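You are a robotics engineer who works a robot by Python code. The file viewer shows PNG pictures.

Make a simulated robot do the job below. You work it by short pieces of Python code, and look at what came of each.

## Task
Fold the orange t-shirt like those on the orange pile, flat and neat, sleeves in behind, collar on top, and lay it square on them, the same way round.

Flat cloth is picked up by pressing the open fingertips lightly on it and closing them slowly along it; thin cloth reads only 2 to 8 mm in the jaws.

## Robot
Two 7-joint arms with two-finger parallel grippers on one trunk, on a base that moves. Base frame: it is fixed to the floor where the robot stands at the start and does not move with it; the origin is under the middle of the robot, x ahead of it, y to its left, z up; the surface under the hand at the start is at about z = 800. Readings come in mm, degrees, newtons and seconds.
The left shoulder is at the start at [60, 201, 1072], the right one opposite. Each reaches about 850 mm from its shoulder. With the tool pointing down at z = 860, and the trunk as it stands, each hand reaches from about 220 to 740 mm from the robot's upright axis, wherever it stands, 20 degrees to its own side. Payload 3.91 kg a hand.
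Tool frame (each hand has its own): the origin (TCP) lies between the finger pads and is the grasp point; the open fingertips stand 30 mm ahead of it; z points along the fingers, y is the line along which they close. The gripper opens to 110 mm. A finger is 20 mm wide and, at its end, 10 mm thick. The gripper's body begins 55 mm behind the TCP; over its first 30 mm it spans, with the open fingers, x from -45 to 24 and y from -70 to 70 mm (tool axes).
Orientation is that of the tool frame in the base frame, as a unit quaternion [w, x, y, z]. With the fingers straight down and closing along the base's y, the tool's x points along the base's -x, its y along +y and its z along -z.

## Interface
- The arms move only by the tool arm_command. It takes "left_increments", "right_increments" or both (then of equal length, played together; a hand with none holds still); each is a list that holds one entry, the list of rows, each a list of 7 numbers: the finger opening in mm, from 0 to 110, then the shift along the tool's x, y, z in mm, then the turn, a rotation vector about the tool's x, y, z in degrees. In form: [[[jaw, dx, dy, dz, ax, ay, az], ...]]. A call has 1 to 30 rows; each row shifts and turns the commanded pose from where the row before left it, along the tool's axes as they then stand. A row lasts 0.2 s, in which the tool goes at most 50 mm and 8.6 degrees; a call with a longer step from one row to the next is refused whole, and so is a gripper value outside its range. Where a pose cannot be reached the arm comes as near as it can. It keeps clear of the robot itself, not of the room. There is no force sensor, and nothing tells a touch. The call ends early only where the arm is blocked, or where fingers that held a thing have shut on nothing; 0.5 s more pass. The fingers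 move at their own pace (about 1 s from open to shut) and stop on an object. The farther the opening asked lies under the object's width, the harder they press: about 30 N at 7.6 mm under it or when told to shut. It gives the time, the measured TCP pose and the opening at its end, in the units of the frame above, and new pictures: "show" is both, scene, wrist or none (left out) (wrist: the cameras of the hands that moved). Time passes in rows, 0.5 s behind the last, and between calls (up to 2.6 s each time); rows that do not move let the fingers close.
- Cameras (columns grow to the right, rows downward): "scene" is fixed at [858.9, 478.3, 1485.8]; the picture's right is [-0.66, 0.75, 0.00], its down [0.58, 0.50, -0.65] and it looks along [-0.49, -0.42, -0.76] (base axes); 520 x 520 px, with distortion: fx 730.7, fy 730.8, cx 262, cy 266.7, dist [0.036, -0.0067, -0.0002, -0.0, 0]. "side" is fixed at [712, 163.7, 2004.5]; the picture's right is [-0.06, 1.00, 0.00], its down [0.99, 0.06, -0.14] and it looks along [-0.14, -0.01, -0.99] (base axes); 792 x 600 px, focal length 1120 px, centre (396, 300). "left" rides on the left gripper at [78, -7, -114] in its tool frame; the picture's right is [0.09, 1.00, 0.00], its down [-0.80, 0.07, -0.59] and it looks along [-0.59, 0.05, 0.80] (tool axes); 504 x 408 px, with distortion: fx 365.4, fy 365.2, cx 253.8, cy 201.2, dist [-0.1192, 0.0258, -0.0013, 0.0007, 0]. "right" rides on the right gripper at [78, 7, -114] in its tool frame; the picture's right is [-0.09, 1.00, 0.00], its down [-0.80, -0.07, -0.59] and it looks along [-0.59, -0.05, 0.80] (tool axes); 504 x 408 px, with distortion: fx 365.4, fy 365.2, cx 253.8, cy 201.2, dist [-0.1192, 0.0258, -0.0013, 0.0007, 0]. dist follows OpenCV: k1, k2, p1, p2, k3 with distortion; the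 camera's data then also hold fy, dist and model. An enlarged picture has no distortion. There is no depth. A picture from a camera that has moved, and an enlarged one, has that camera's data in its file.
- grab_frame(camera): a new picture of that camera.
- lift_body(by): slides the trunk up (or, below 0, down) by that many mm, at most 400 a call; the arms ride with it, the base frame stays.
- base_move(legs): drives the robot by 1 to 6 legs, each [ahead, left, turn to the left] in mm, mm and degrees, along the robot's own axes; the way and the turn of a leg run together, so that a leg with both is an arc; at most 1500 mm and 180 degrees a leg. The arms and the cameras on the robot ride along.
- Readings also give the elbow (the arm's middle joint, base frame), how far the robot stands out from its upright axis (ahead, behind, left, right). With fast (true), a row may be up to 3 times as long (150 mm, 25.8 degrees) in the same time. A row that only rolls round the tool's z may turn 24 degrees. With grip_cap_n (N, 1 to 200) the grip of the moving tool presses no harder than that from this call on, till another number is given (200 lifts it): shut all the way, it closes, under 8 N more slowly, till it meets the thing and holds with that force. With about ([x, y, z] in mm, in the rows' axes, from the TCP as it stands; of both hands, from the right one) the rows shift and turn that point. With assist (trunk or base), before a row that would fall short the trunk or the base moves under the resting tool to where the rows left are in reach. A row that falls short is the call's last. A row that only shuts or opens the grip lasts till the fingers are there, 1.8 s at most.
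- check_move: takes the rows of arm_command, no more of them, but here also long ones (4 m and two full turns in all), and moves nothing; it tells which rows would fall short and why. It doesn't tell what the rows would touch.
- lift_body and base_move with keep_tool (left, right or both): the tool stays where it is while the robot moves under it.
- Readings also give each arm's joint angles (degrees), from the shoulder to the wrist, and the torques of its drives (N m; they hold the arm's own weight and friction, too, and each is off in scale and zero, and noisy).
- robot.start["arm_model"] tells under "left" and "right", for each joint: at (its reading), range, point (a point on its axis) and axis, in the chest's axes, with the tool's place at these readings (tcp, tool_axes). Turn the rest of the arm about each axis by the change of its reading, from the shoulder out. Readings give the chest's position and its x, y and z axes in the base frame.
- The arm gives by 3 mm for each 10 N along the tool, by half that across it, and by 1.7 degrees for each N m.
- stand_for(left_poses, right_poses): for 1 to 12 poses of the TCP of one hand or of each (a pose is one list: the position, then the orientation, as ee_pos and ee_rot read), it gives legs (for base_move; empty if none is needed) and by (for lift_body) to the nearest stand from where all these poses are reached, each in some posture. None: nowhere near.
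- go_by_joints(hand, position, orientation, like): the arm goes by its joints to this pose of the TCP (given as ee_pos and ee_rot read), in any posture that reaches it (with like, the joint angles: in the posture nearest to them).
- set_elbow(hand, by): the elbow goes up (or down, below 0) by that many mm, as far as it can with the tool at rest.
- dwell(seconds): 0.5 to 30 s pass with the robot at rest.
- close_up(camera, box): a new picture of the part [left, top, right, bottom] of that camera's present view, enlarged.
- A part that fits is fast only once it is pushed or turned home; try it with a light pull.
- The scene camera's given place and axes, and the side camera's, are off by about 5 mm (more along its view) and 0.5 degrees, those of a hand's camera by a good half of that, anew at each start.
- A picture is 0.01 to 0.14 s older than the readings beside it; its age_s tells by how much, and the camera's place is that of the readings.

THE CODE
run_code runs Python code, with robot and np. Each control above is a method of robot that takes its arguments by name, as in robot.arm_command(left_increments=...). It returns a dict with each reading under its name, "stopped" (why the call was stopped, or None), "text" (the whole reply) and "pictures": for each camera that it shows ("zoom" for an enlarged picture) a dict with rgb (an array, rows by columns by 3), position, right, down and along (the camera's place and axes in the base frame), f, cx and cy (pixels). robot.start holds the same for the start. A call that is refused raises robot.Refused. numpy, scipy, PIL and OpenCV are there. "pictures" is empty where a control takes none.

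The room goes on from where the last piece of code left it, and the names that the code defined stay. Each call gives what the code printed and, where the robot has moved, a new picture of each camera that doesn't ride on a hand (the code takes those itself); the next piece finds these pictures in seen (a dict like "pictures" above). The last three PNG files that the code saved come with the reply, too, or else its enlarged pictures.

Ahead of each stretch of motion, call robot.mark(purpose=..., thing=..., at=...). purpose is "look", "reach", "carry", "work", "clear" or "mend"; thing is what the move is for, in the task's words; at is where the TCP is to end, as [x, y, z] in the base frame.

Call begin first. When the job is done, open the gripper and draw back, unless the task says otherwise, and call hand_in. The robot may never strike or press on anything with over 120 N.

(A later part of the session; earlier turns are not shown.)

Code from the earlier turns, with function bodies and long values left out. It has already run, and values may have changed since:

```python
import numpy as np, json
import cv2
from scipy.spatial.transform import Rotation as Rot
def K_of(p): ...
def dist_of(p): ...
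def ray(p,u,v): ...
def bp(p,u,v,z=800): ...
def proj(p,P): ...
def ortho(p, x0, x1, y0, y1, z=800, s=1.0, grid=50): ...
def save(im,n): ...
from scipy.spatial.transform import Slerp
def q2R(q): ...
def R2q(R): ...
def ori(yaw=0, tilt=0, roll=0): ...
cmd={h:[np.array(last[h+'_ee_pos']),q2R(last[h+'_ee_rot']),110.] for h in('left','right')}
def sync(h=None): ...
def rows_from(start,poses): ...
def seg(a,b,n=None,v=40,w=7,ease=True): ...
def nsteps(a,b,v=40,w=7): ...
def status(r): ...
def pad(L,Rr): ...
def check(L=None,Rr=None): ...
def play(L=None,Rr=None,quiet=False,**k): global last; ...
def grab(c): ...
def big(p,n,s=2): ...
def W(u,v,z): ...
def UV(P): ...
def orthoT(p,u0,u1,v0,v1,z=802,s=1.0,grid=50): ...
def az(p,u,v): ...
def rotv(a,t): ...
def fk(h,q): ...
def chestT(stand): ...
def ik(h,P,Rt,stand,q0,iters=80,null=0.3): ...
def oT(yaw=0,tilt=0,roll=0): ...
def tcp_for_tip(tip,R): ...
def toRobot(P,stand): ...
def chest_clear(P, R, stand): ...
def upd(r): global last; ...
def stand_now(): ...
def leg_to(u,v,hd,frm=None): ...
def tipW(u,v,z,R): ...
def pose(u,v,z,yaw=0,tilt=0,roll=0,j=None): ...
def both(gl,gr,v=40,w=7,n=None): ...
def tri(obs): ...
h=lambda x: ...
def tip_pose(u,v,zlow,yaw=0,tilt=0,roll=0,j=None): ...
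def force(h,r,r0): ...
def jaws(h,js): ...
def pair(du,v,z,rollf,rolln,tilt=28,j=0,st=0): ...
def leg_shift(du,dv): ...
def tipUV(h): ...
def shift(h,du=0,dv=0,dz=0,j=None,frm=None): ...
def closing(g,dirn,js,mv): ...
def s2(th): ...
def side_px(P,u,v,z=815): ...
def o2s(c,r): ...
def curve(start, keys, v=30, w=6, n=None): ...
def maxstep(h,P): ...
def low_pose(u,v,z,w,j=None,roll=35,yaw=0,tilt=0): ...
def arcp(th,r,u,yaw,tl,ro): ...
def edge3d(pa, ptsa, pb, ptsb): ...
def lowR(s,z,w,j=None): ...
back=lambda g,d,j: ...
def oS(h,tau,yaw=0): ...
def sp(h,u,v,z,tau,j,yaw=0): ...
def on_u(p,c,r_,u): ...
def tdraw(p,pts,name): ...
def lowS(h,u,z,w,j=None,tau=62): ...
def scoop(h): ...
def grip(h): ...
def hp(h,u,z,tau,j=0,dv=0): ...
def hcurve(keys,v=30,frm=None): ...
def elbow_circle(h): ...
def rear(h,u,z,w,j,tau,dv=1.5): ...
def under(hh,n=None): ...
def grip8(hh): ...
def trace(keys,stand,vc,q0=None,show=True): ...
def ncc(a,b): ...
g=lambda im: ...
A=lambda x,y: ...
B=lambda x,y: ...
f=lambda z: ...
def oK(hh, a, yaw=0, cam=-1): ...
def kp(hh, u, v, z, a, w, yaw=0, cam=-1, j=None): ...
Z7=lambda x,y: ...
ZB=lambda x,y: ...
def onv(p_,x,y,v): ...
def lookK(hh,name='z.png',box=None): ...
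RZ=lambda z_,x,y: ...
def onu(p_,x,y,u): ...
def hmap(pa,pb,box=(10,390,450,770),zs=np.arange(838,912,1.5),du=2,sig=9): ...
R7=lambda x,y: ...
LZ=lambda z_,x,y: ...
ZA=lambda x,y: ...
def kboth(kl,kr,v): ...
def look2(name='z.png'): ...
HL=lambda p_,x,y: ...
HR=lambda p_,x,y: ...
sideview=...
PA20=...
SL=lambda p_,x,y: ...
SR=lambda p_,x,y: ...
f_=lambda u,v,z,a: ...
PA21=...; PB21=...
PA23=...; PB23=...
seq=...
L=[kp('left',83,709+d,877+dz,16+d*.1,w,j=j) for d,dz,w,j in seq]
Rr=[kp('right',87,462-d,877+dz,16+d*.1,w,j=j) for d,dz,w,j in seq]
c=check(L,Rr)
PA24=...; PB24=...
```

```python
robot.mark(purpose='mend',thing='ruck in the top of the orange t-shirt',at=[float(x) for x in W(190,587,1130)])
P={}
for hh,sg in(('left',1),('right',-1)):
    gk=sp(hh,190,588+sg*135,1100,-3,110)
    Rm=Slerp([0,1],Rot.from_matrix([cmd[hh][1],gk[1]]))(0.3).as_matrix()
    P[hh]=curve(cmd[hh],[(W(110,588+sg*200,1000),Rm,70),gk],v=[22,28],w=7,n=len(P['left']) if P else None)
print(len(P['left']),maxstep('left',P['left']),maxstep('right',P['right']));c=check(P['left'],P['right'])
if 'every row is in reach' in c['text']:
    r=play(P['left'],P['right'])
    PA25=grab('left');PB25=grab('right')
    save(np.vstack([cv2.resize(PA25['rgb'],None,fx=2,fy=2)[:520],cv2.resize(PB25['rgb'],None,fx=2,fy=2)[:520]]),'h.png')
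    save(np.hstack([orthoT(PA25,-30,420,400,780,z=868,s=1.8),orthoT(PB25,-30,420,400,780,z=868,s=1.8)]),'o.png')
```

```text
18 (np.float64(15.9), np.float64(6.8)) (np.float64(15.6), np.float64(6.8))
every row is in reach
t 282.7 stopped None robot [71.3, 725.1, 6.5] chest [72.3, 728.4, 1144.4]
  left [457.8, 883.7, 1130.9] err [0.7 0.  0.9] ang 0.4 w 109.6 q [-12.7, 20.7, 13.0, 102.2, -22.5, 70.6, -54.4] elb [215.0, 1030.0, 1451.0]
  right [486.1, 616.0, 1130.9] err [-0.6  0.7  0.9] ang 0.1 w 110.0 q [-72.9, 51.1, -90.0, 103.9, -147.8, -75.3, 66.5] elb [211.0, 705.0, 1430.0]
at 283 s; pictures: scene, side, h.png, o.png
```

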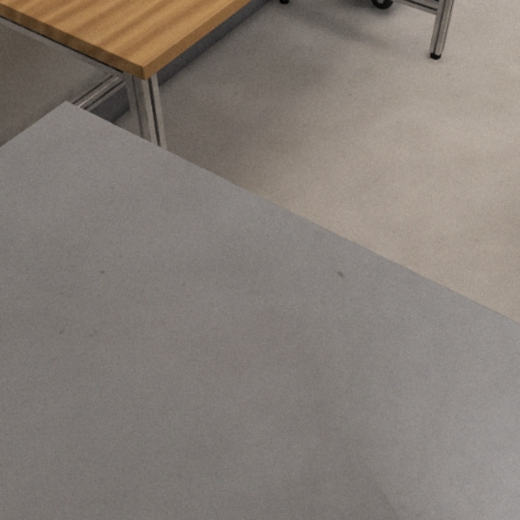

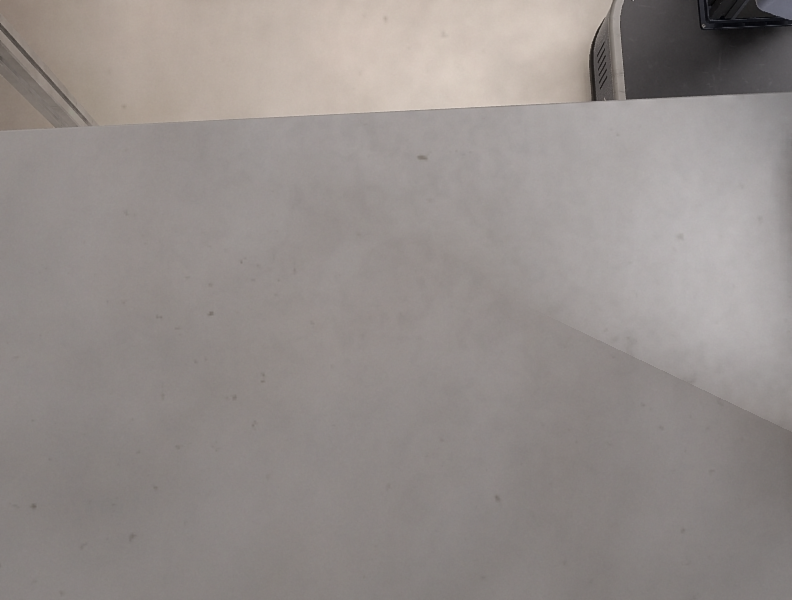

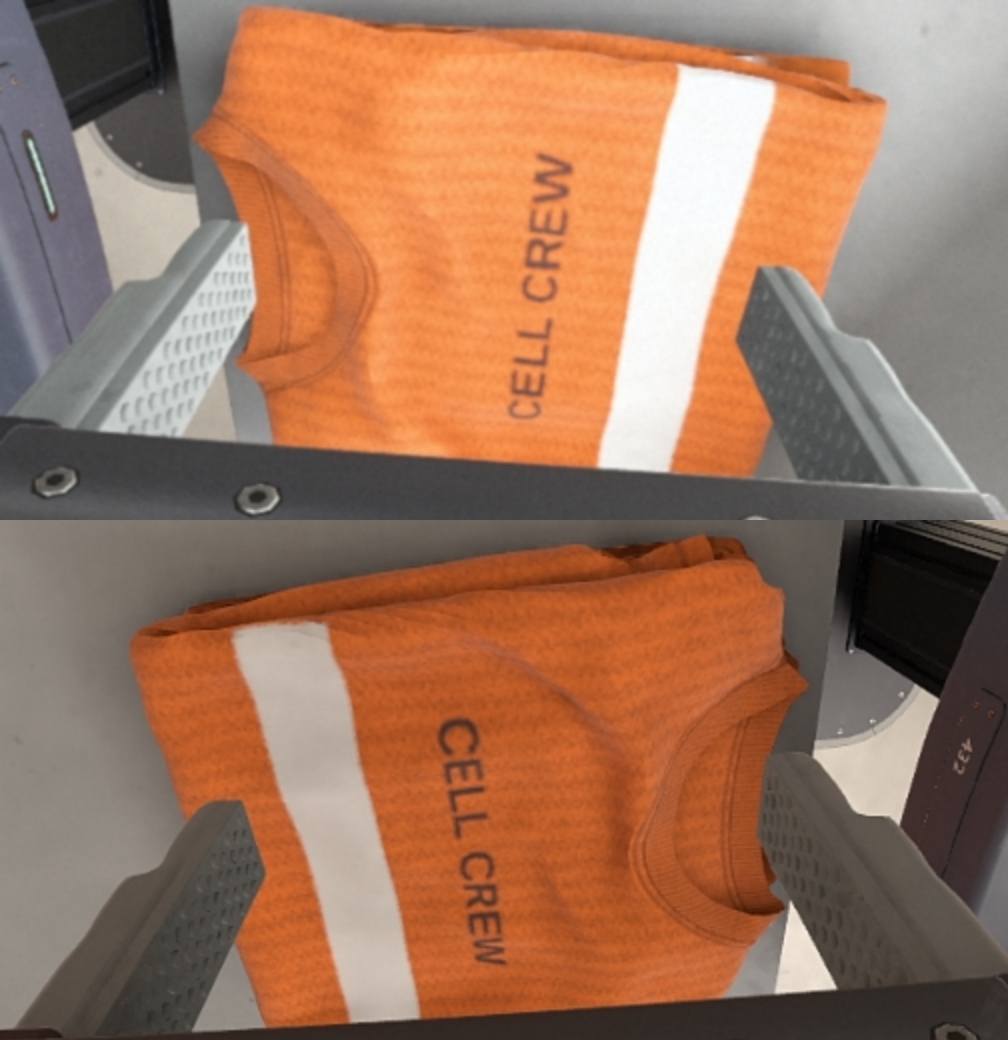

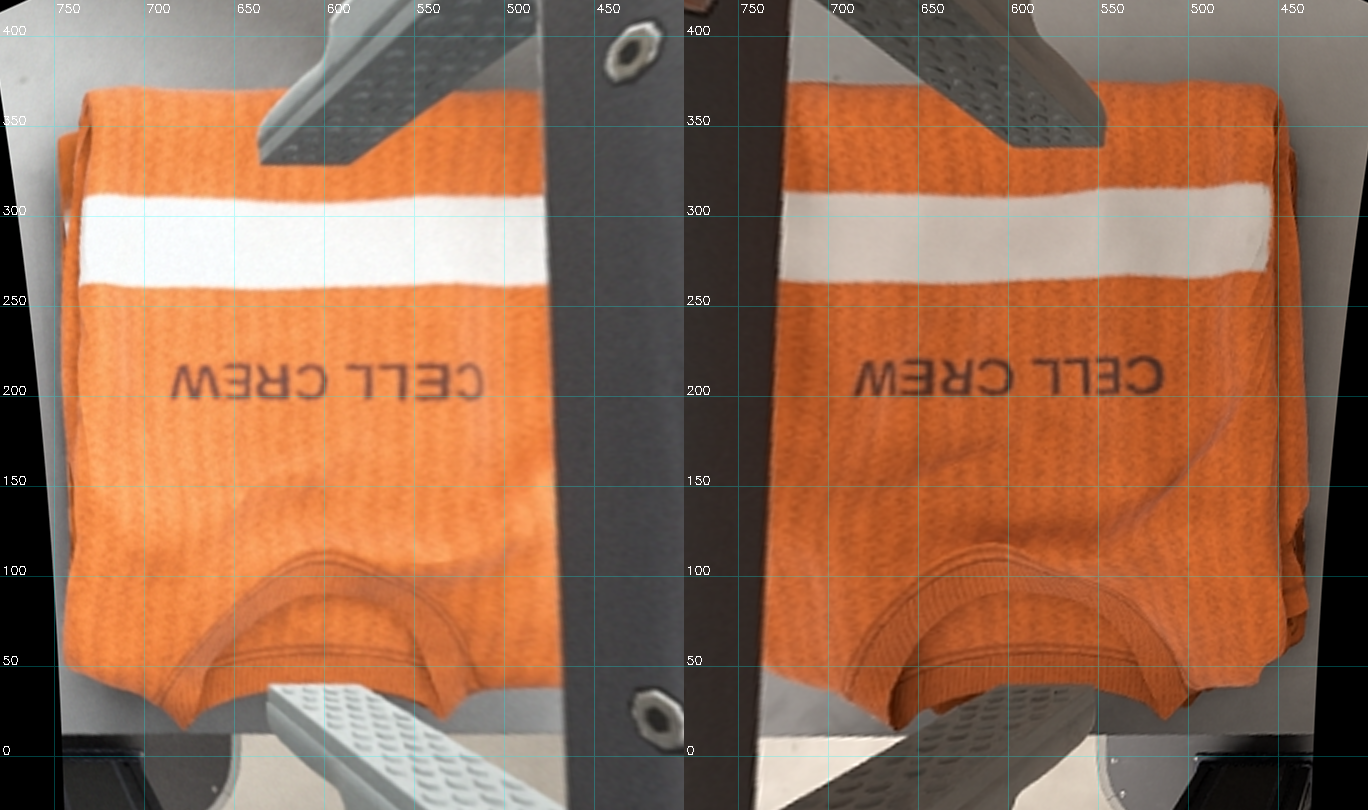

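```python
def hmap2(pa,pb,box,zs=np.arange(848,915,1.5),du=2,sig=7):
    return hmap(pa,pb,box,zs,du,sig)
za25=robot.close_up(camera='left',box=[90,0,330,230])['pictures']['zoom'];zb25=robot.close_up(camera='right',box=[180,10,420,250])['pictures']['zoom']
Hh,Sc=hmap2(za25,zb25,(10,260,440,750))
vs_=list(range(720,470,-15));print('   v',' '.join('%4d'%v_ for v_ in vs_))
for u_ in range(240,25,-15): print('%4d'%u_,' '.join(('%4d'%Hh[260-u_,750-v_] if Sc[260-u_,750-v_]>.25 else '   .') for v_ in vs_))
im=cv2.applyColorMap(np.clip((Hh-845)/65*255,0,255).astype(np.uint8),cv2.COLORMAP_JET)[...,::-1].copy();im[Sc<.22]=0
save(cv2.resize(im,None,fx=3,fy=3,interpolation=cv2.INTER_NEAREST),'hm.png')
print('crest pts: R rim',onv(*SL(PA24,590,108),462),'L rim',onv(*SR(PB24,985,97),715),'R bump',onv(*SL(PA24,590,172),530),'collar',tri([SL(PA24,495,255),SR(PB24,1065,215)]))
print('near rims',onv(*SR(PB24,1060,420),462),onv(*SR(PB24,1250,345),465),onv(*SL(PA24,600,470),715),onv(*SL(PA24,330,300),705))
```

```text
v  720  705  690  675  660  645  630  615  600  585  570  555  540  525  510  495  480
 240  872  870  867  867  867  867  866  867  869  869  869  902  893  873  867  893  867
 225  872  902  867  867  867  869  866  867  869  867  867  869  873  873  869  866  869
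 210  888  902  869  867  870  869  867  869  867  867  867  869  873  873  869  867  869
 195  890  897  869  869  872  869  867  869  867  867  866  867  873  873  870  867    .
 180  890  899  908  849  873  870  869  867  867  869  867  869  872  875  870  869    .
 165  882  900    .  863  873  870  867  911  900  867  867  869  872  873  870    .  879
 150  884  903  912    .    .  908  914  911  900  867  867  869  902  872  848  848  881
 135  884  894  912  887  860    .    .    .  866  866  867  867  881  873  848  905  884
 120  884  854  912  876  860  876    .    .    .    .    .    .    .  848  849  905  885
 105  906  902  912  861  872  878  876  872    .    .    .    .    .    .    .  903  894
  90  906  900  911  861  873    .    .  869  869  876    .    .  866    .    .  903  894
  75  906  900  858    .    .  864  867  867  857  878  866  860    .  866    .    .  893
  60  881  900    .    .  863  864  866    .    .  899  867  858  855  878  860    .  891
  45  851    .    .  885  863  891    .    .    .    .    .  858  855  854  860    .    .
  30    .    .    .    .  863  891    .    .    .    .    .  858  854  854    .    .    .
crest pts: R rim [132.3 462.  902. ] L rim [127.7 715.  898.6] R bump [112.7 530.  892.8] collar (array([118.1, 597.6, 885.1]), [0.1, 0.1])
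near rims [ 71.3 462.  885.1] [107.2 465.  894.6] [ 56.6 715.  883.1] [107.6 705.  905.8]
at 283 s; pictures: hm.png
```

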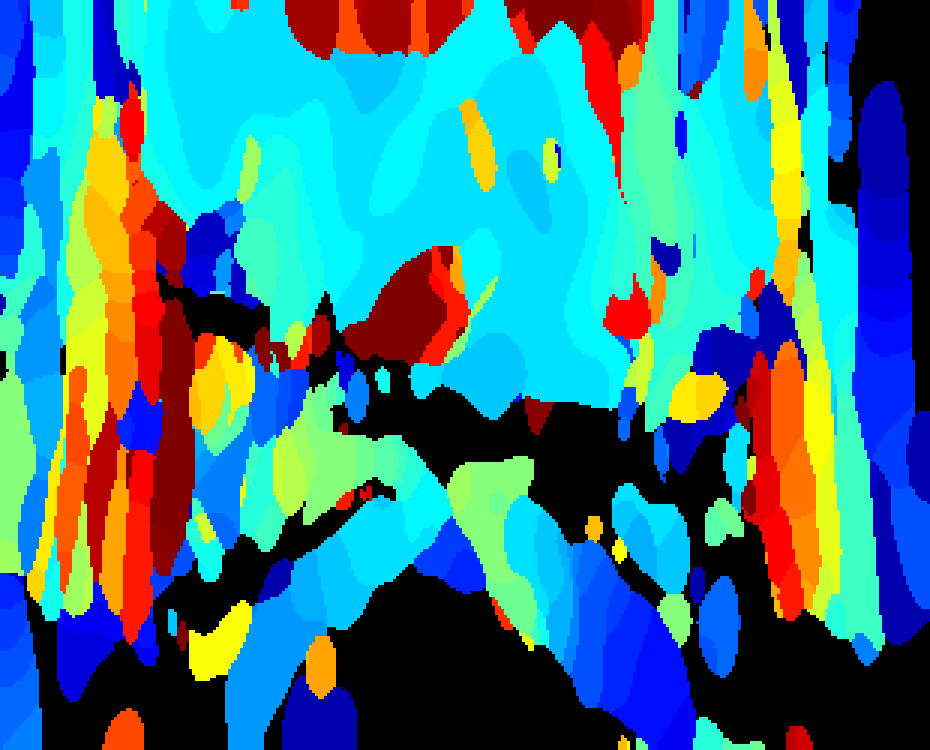

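```python
def vboth(keys,v,vl=701,vr=472):
    out=[]
    for hh,v0,sg in(('left',vl,1),('right',vr,-1)):
        out.append(curve(cmd[hh],[sp(hh,k_[0],v0+sg*(k_[4] if len(k_)>4 else 0),k_[1],k_[2],k_[3]) for k_ in keys],v=v,n=len(out[0]) if out else None))
    return out
L,Rr=vboth([(85,940,-12,0),(74,893,-12,0),(72,873,-12,0)],[30,18,7])
L+=[sp('left',u_,701,z_,-12,0) for u_,z_ in[(69,872),(65,872),(61,872),(58,872)]];Rr+=[sp('right',u_,472,z_,-12,0) for u_,z_ in[(69,872),(65,872),(61,872),(58,872)]]
print(len(L),maxstep('left',L),[round(chest_clear(p_[0],p_[1],stand_now())) for p_ in(L[-1],Rr[-1])]);c=check(L,Rr)
if 'every row is in reach' in c['text']:
    r=play(L,Rr)
    PA26=grab('left');PB26=grab('right')
    save(np.vstack([cv2.resize(PA26['rgb'],None,fx=2,fy=2)[:520],cv2.resize(PB26['rgb'],None,fx=2,fy=2)[:520]]),'h.png')
```

```text
18 (np.float64(28.1), np.float64(1.4)) [58, 64]
every row is in reach
t 286.6 stopped None robot [71.3, 725.1, 6.5] chest [72.4, 728.1, 1144.3]
  left [333.6, 847.4, 902.8] err [ 0.7 -0.4  1.5] ang 0.5 w 0.0 q [-17.8, 46.0, 2.0, 129.2, -36.1, 27.6, -33.4] elb [337.0, 971.0, 1391.0]
  right [357.4, 620.3, 902.3] err [-0.7  0.1  1. ] ang 0.3 w 0.0 q [-59.2, 65.2, -57.1, 132.2, -118.5, -39.7, 47.6] elb [287.0, 749.0, 1368.0]
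at 287 s; pictures: scene, side, h.png
```

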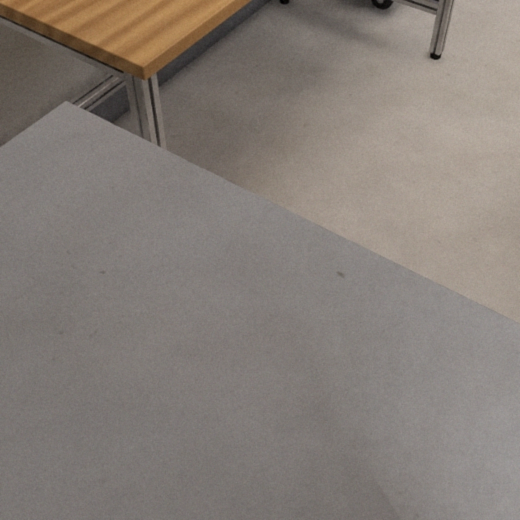

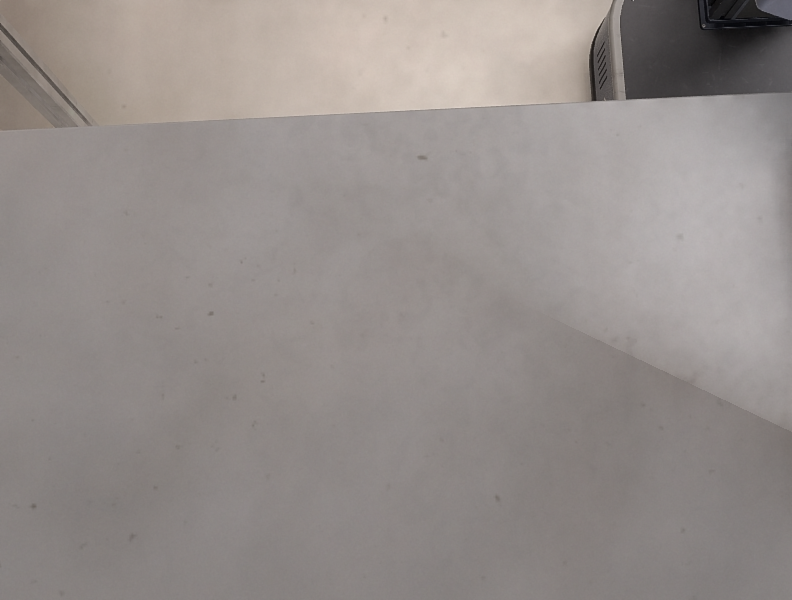

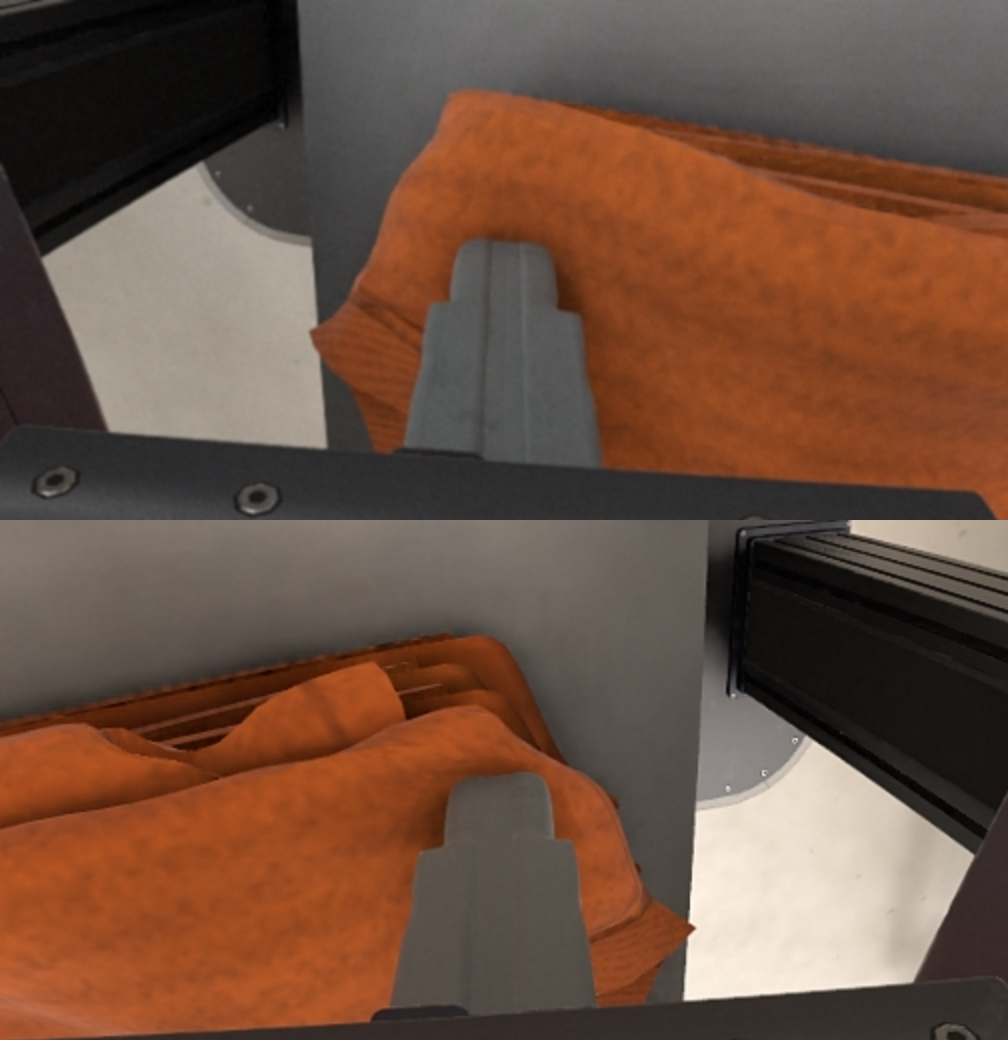

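```python
def vchain(parts,vl,vr):
    L,Rr=[],[];frm={'left':cmd['left'],'right':cmd['right']}
    for keys,v in parts:
        a=curve(frm['left'],[sp('left',k_[0],vl+k_[4],k_[1],k_[2],k_[3]) for k_ in keys],v=v)
        b=curve(frm['right'],[sp('right',k_[0],vr+k_[5],k_[1],k_[2],k_[3]) for k_ in keys],v=v,n=len(a))
        L+=a;Rr+=b;frm={'left':a[-1],'right':b[-1]}
    return L,Rr
L,Rr=vchain([([(60,898,-11,0,0,0),(90,922,-6,50,6,-4),(128,912,0,50,11,-7),(130,874,0,50,12,-7)],[10,14,14,10]),
             ([(130,873.5,0,50,12,-7)],[1]),
             ([(132,903,0,50,12,-7),(190,918,0,50,14,-6),(248,903,0,50,16,-4),(250,873,0,50,16,-4)],[12,22,22,9])],701,472)
print(len(L),maxstep('left',L));c=check(L[:30],Rr[:30])
if 'every row is in reach' in c['text']:
    r=play(L,Rr)
    PA27=grab('left');PB27=grab('right')
    save(np.vstack([cv2.resize(PA27['rgb'],None,fx=2,fy=2)[:520],cv2.resize(PB27['rgb'],None,fx=2,fy=2)[:520]]),'h.png')
```

```text
28 (np.float64(26.0), np.float64(2.2))
every row is in reach
t 292.6 stopped None robot [71.3, 725.1, 6.5] chest [73.0, 728.3, 1144.4]
  left [517.2, 883.6, 904.3] err [ 1.4 -0.5  1.3] ang 0.2 w 49.7 q [-9.0, 51.1, 2.7, 101.6, -37.6, 37.3, -47.0] elb [363.0, 997.0, 1358.0]
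  right [543.1, 636.4, 904.3] err [-0.  -0.2  1.3] ang 0.2 w 50.4 q [-48.2, 71.5, -61.7, 103.5, -122.8, -45.9, 54.9] elb [344.0, 744.0, 1326.9]
at 293 s; pictures: scene, side, h.png
```

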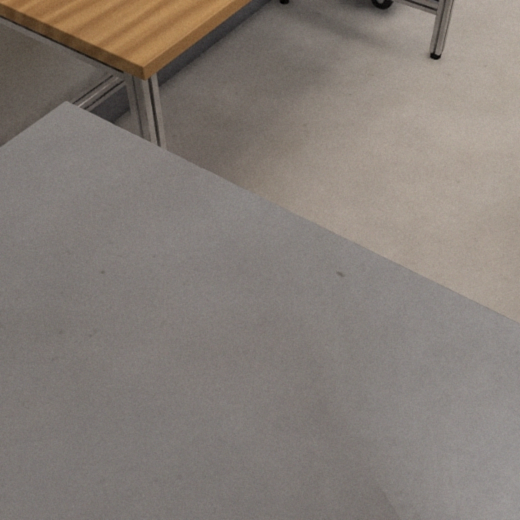

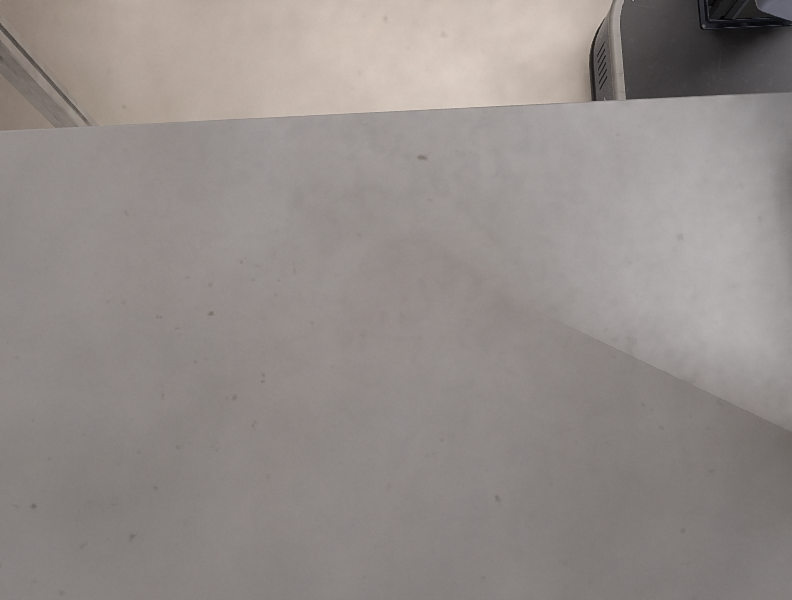

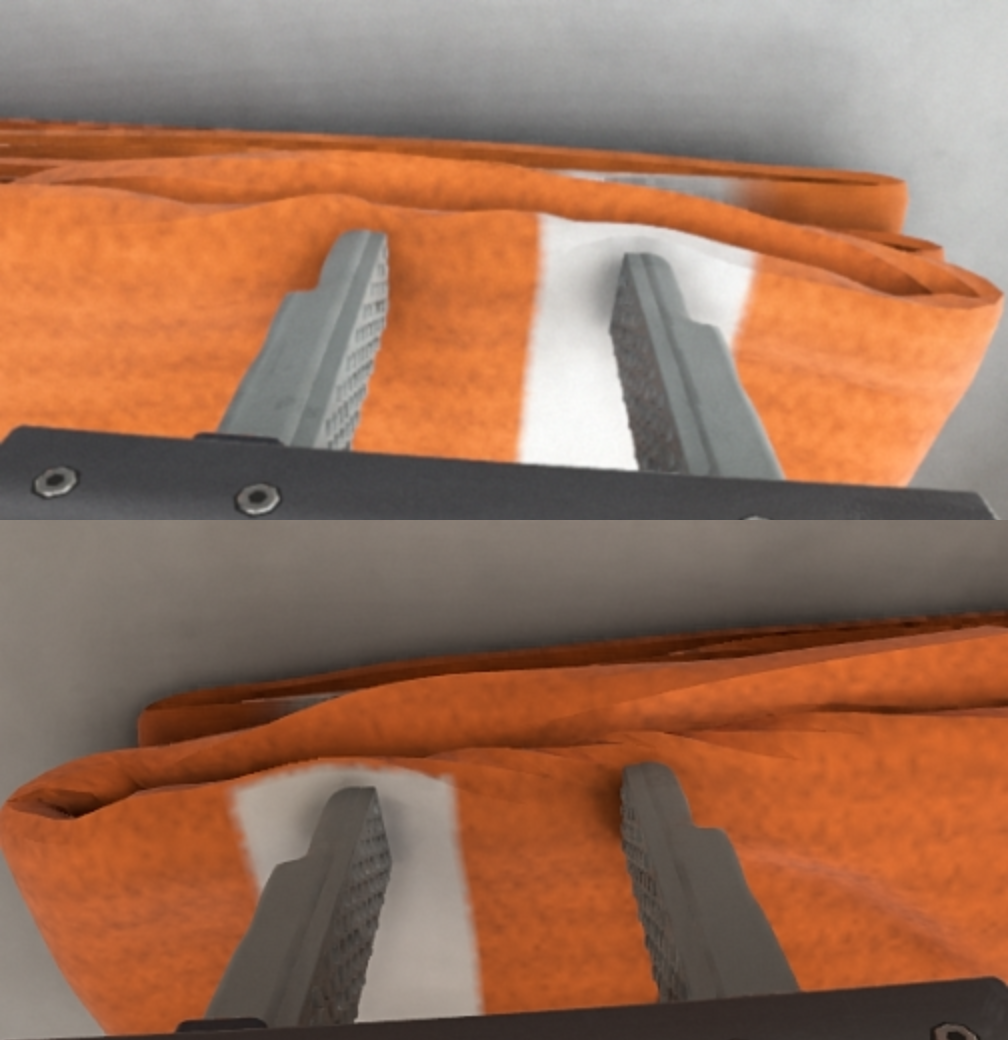

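```python
robot.mark(purpose='clear',thing='hands, away from the orange pile',at=[float(x) for x in W(195,590,1170)])
P={}
for hh,sg,v0 in(('left',1,717),('right',-1,468)):
    P[hh]=curve(cmd[hh],[sp(hh,250,v0,915,0,50),sp(hh,195,590+sg*138,1140,-3,110)],v=[13,32],n=len(P['left']) if P else None)
print(len(P['left']),maxstep('left',P['left']));c=check(P['left'],P['right'])
if 'every row is in reach' in c['text']:
    r=play(P['left'],P['right'])
    PA28=grab('left');PB28=grab('right')
    za28=robot.close_up(camera='left',box=[90,0,440,250])['pictures']['zoom'];zb28=robot.close_up(camera='right',box=[70,0,420,250])['pictures']['zoom']
    save(np.vstack([cv2.resize(za28['rgb'],None,fx=2,fy=2),cv2.resize(zb28['rgb'],None,fx=2,fy=2)]),'h.png')
    save(np.hstack([orthoT(PA28,-30,420,400,780,z=868,s=1.8),orthoT(PB28,-30,420,400,780,z=868,s=1.8)]),'o.png')
```

```text
13 (np.float64(31.2), np.float64(0.4))
every row is in reach
t 295.8 stopped None robot [71.3, 725.1, 6.5] chest [72.6, 728.2, 1144.4]
  left [462.2, 888.8, 1170.1] err [ 0.7 -0.4  0.1] ang 0.2 w 109.5 q [-12.9, 18.7, 14.1, 96.8, -21.5, 77.8, -55.9] elb [204.0, 1032.0, 1454.0]
  right [491.4, 614.7, 1170.5] err [-0.4 -0.1  0.5] ang 0.2 w 110.0 q [-74.1, 50.9, -94.5, 98.5, -148.7, -82.4, 66.9] elb [206.0, 704.0, 1432.0]
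at 296 s; pictures: scene, side, h.png, o.png
```

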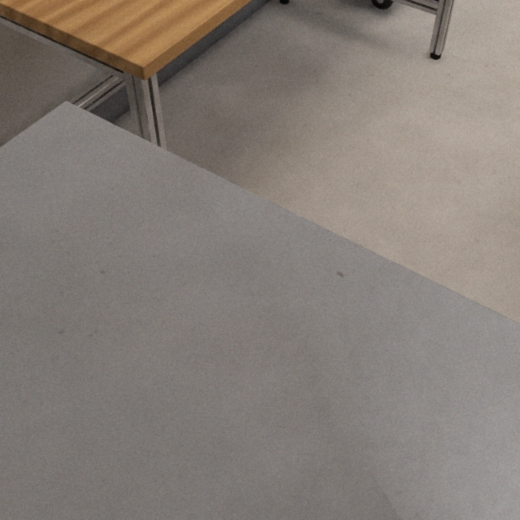

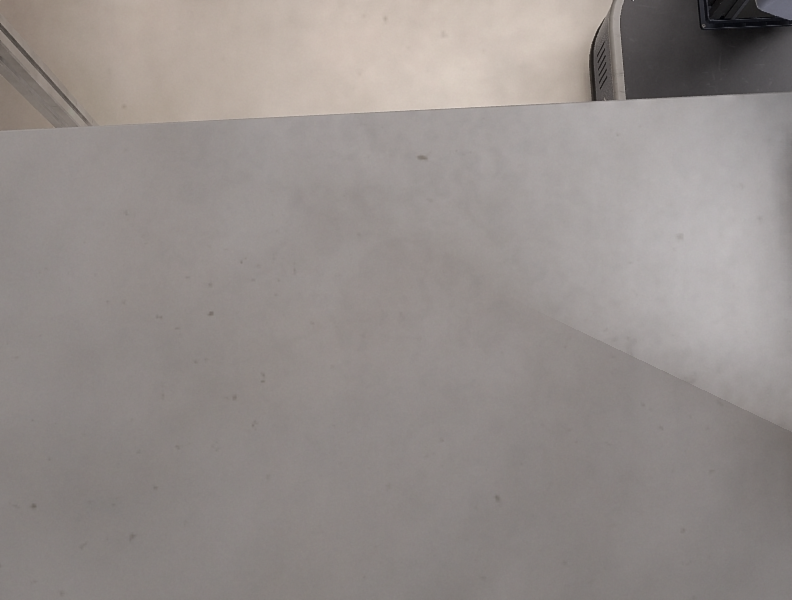

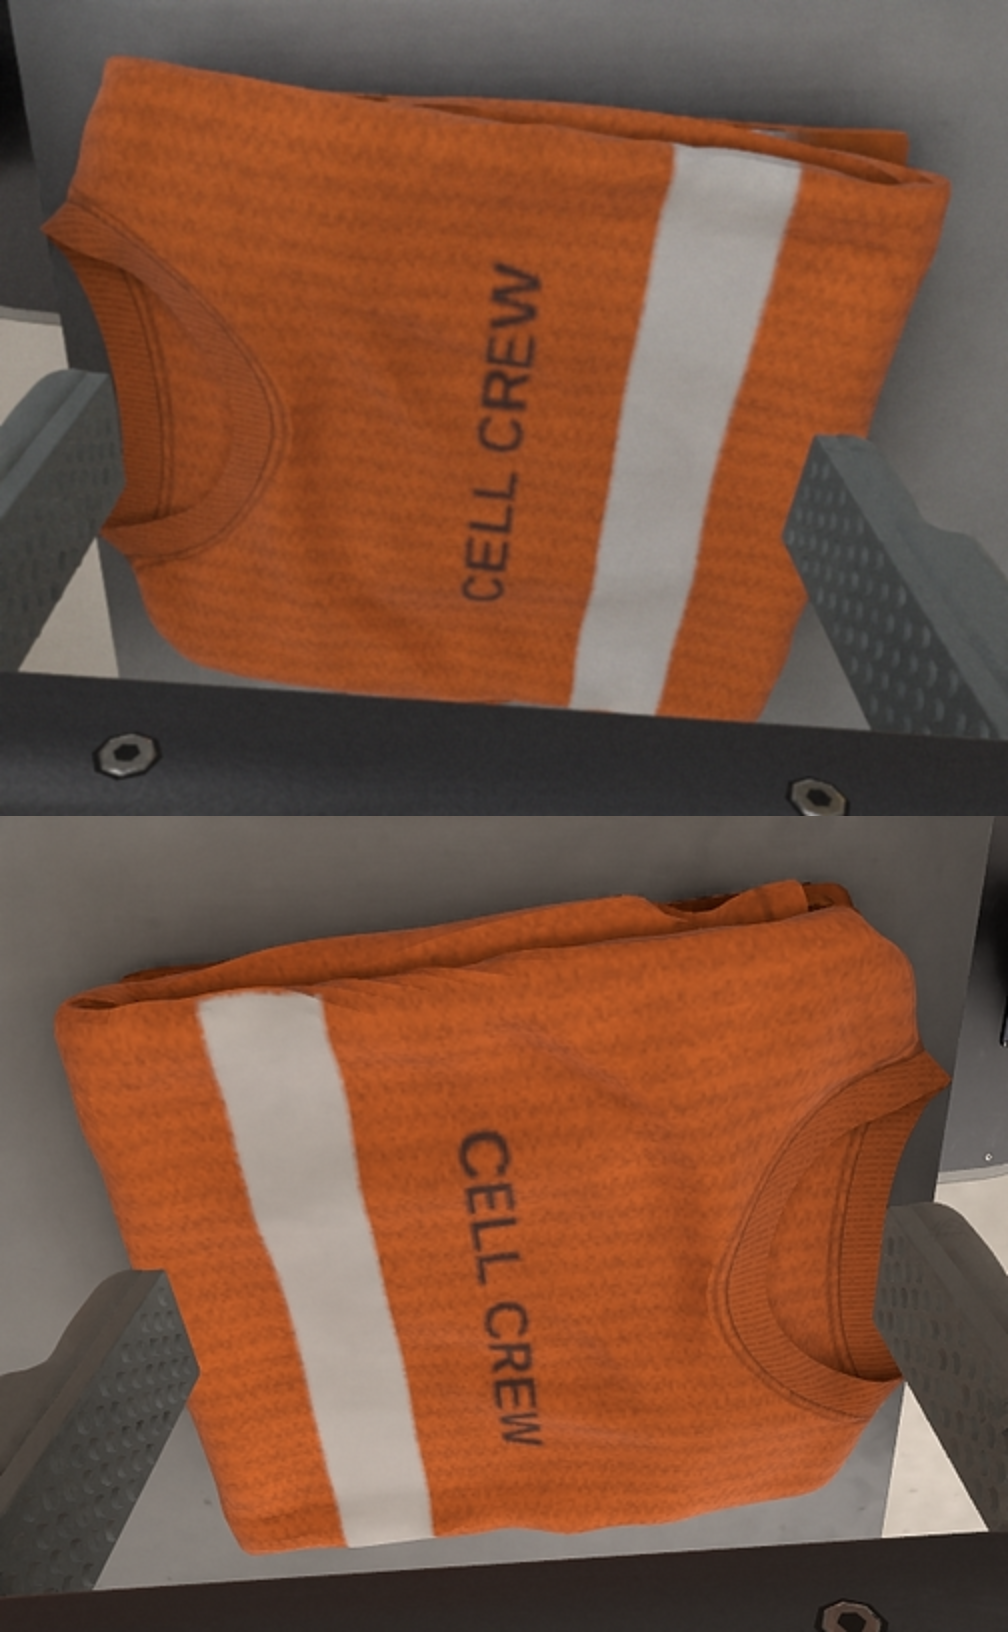

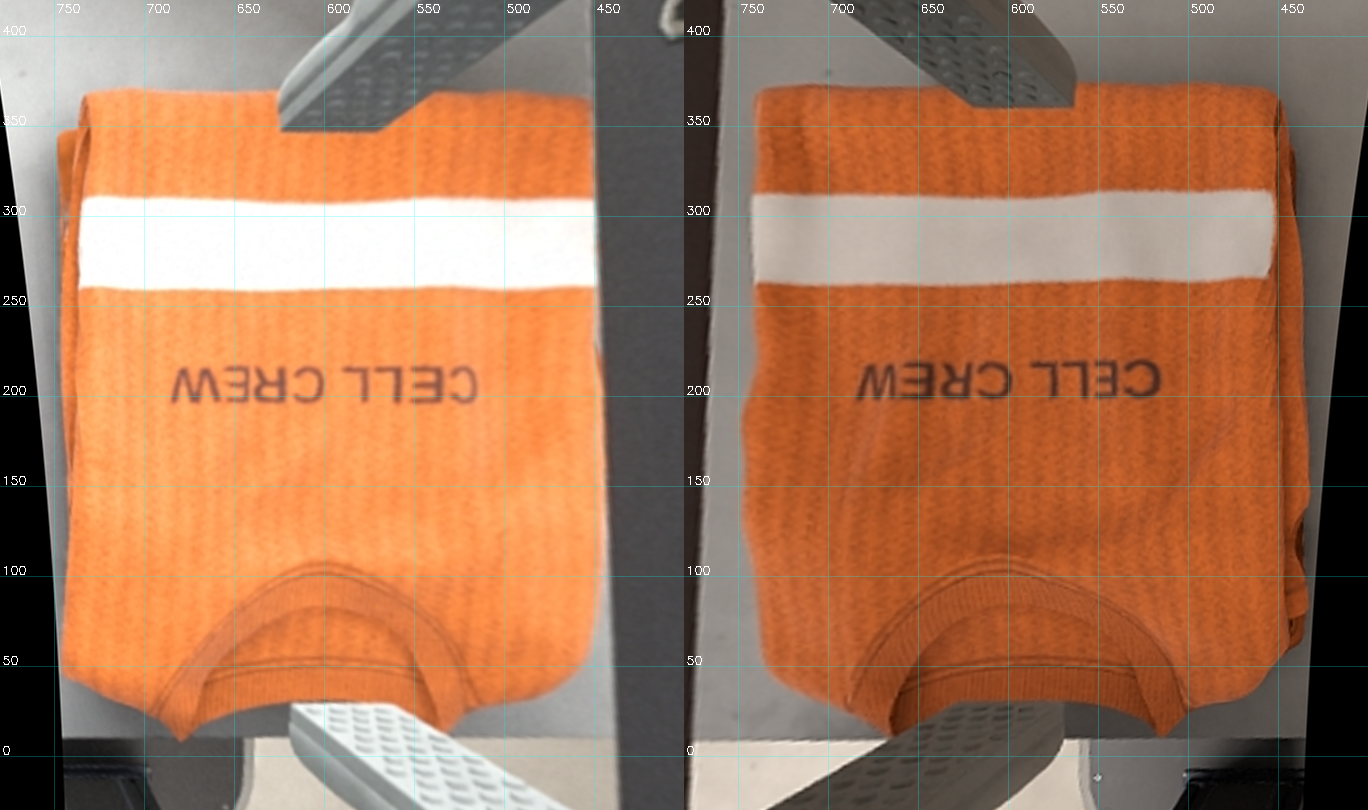

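Request:
hand_in()

```text
Handed in.
```

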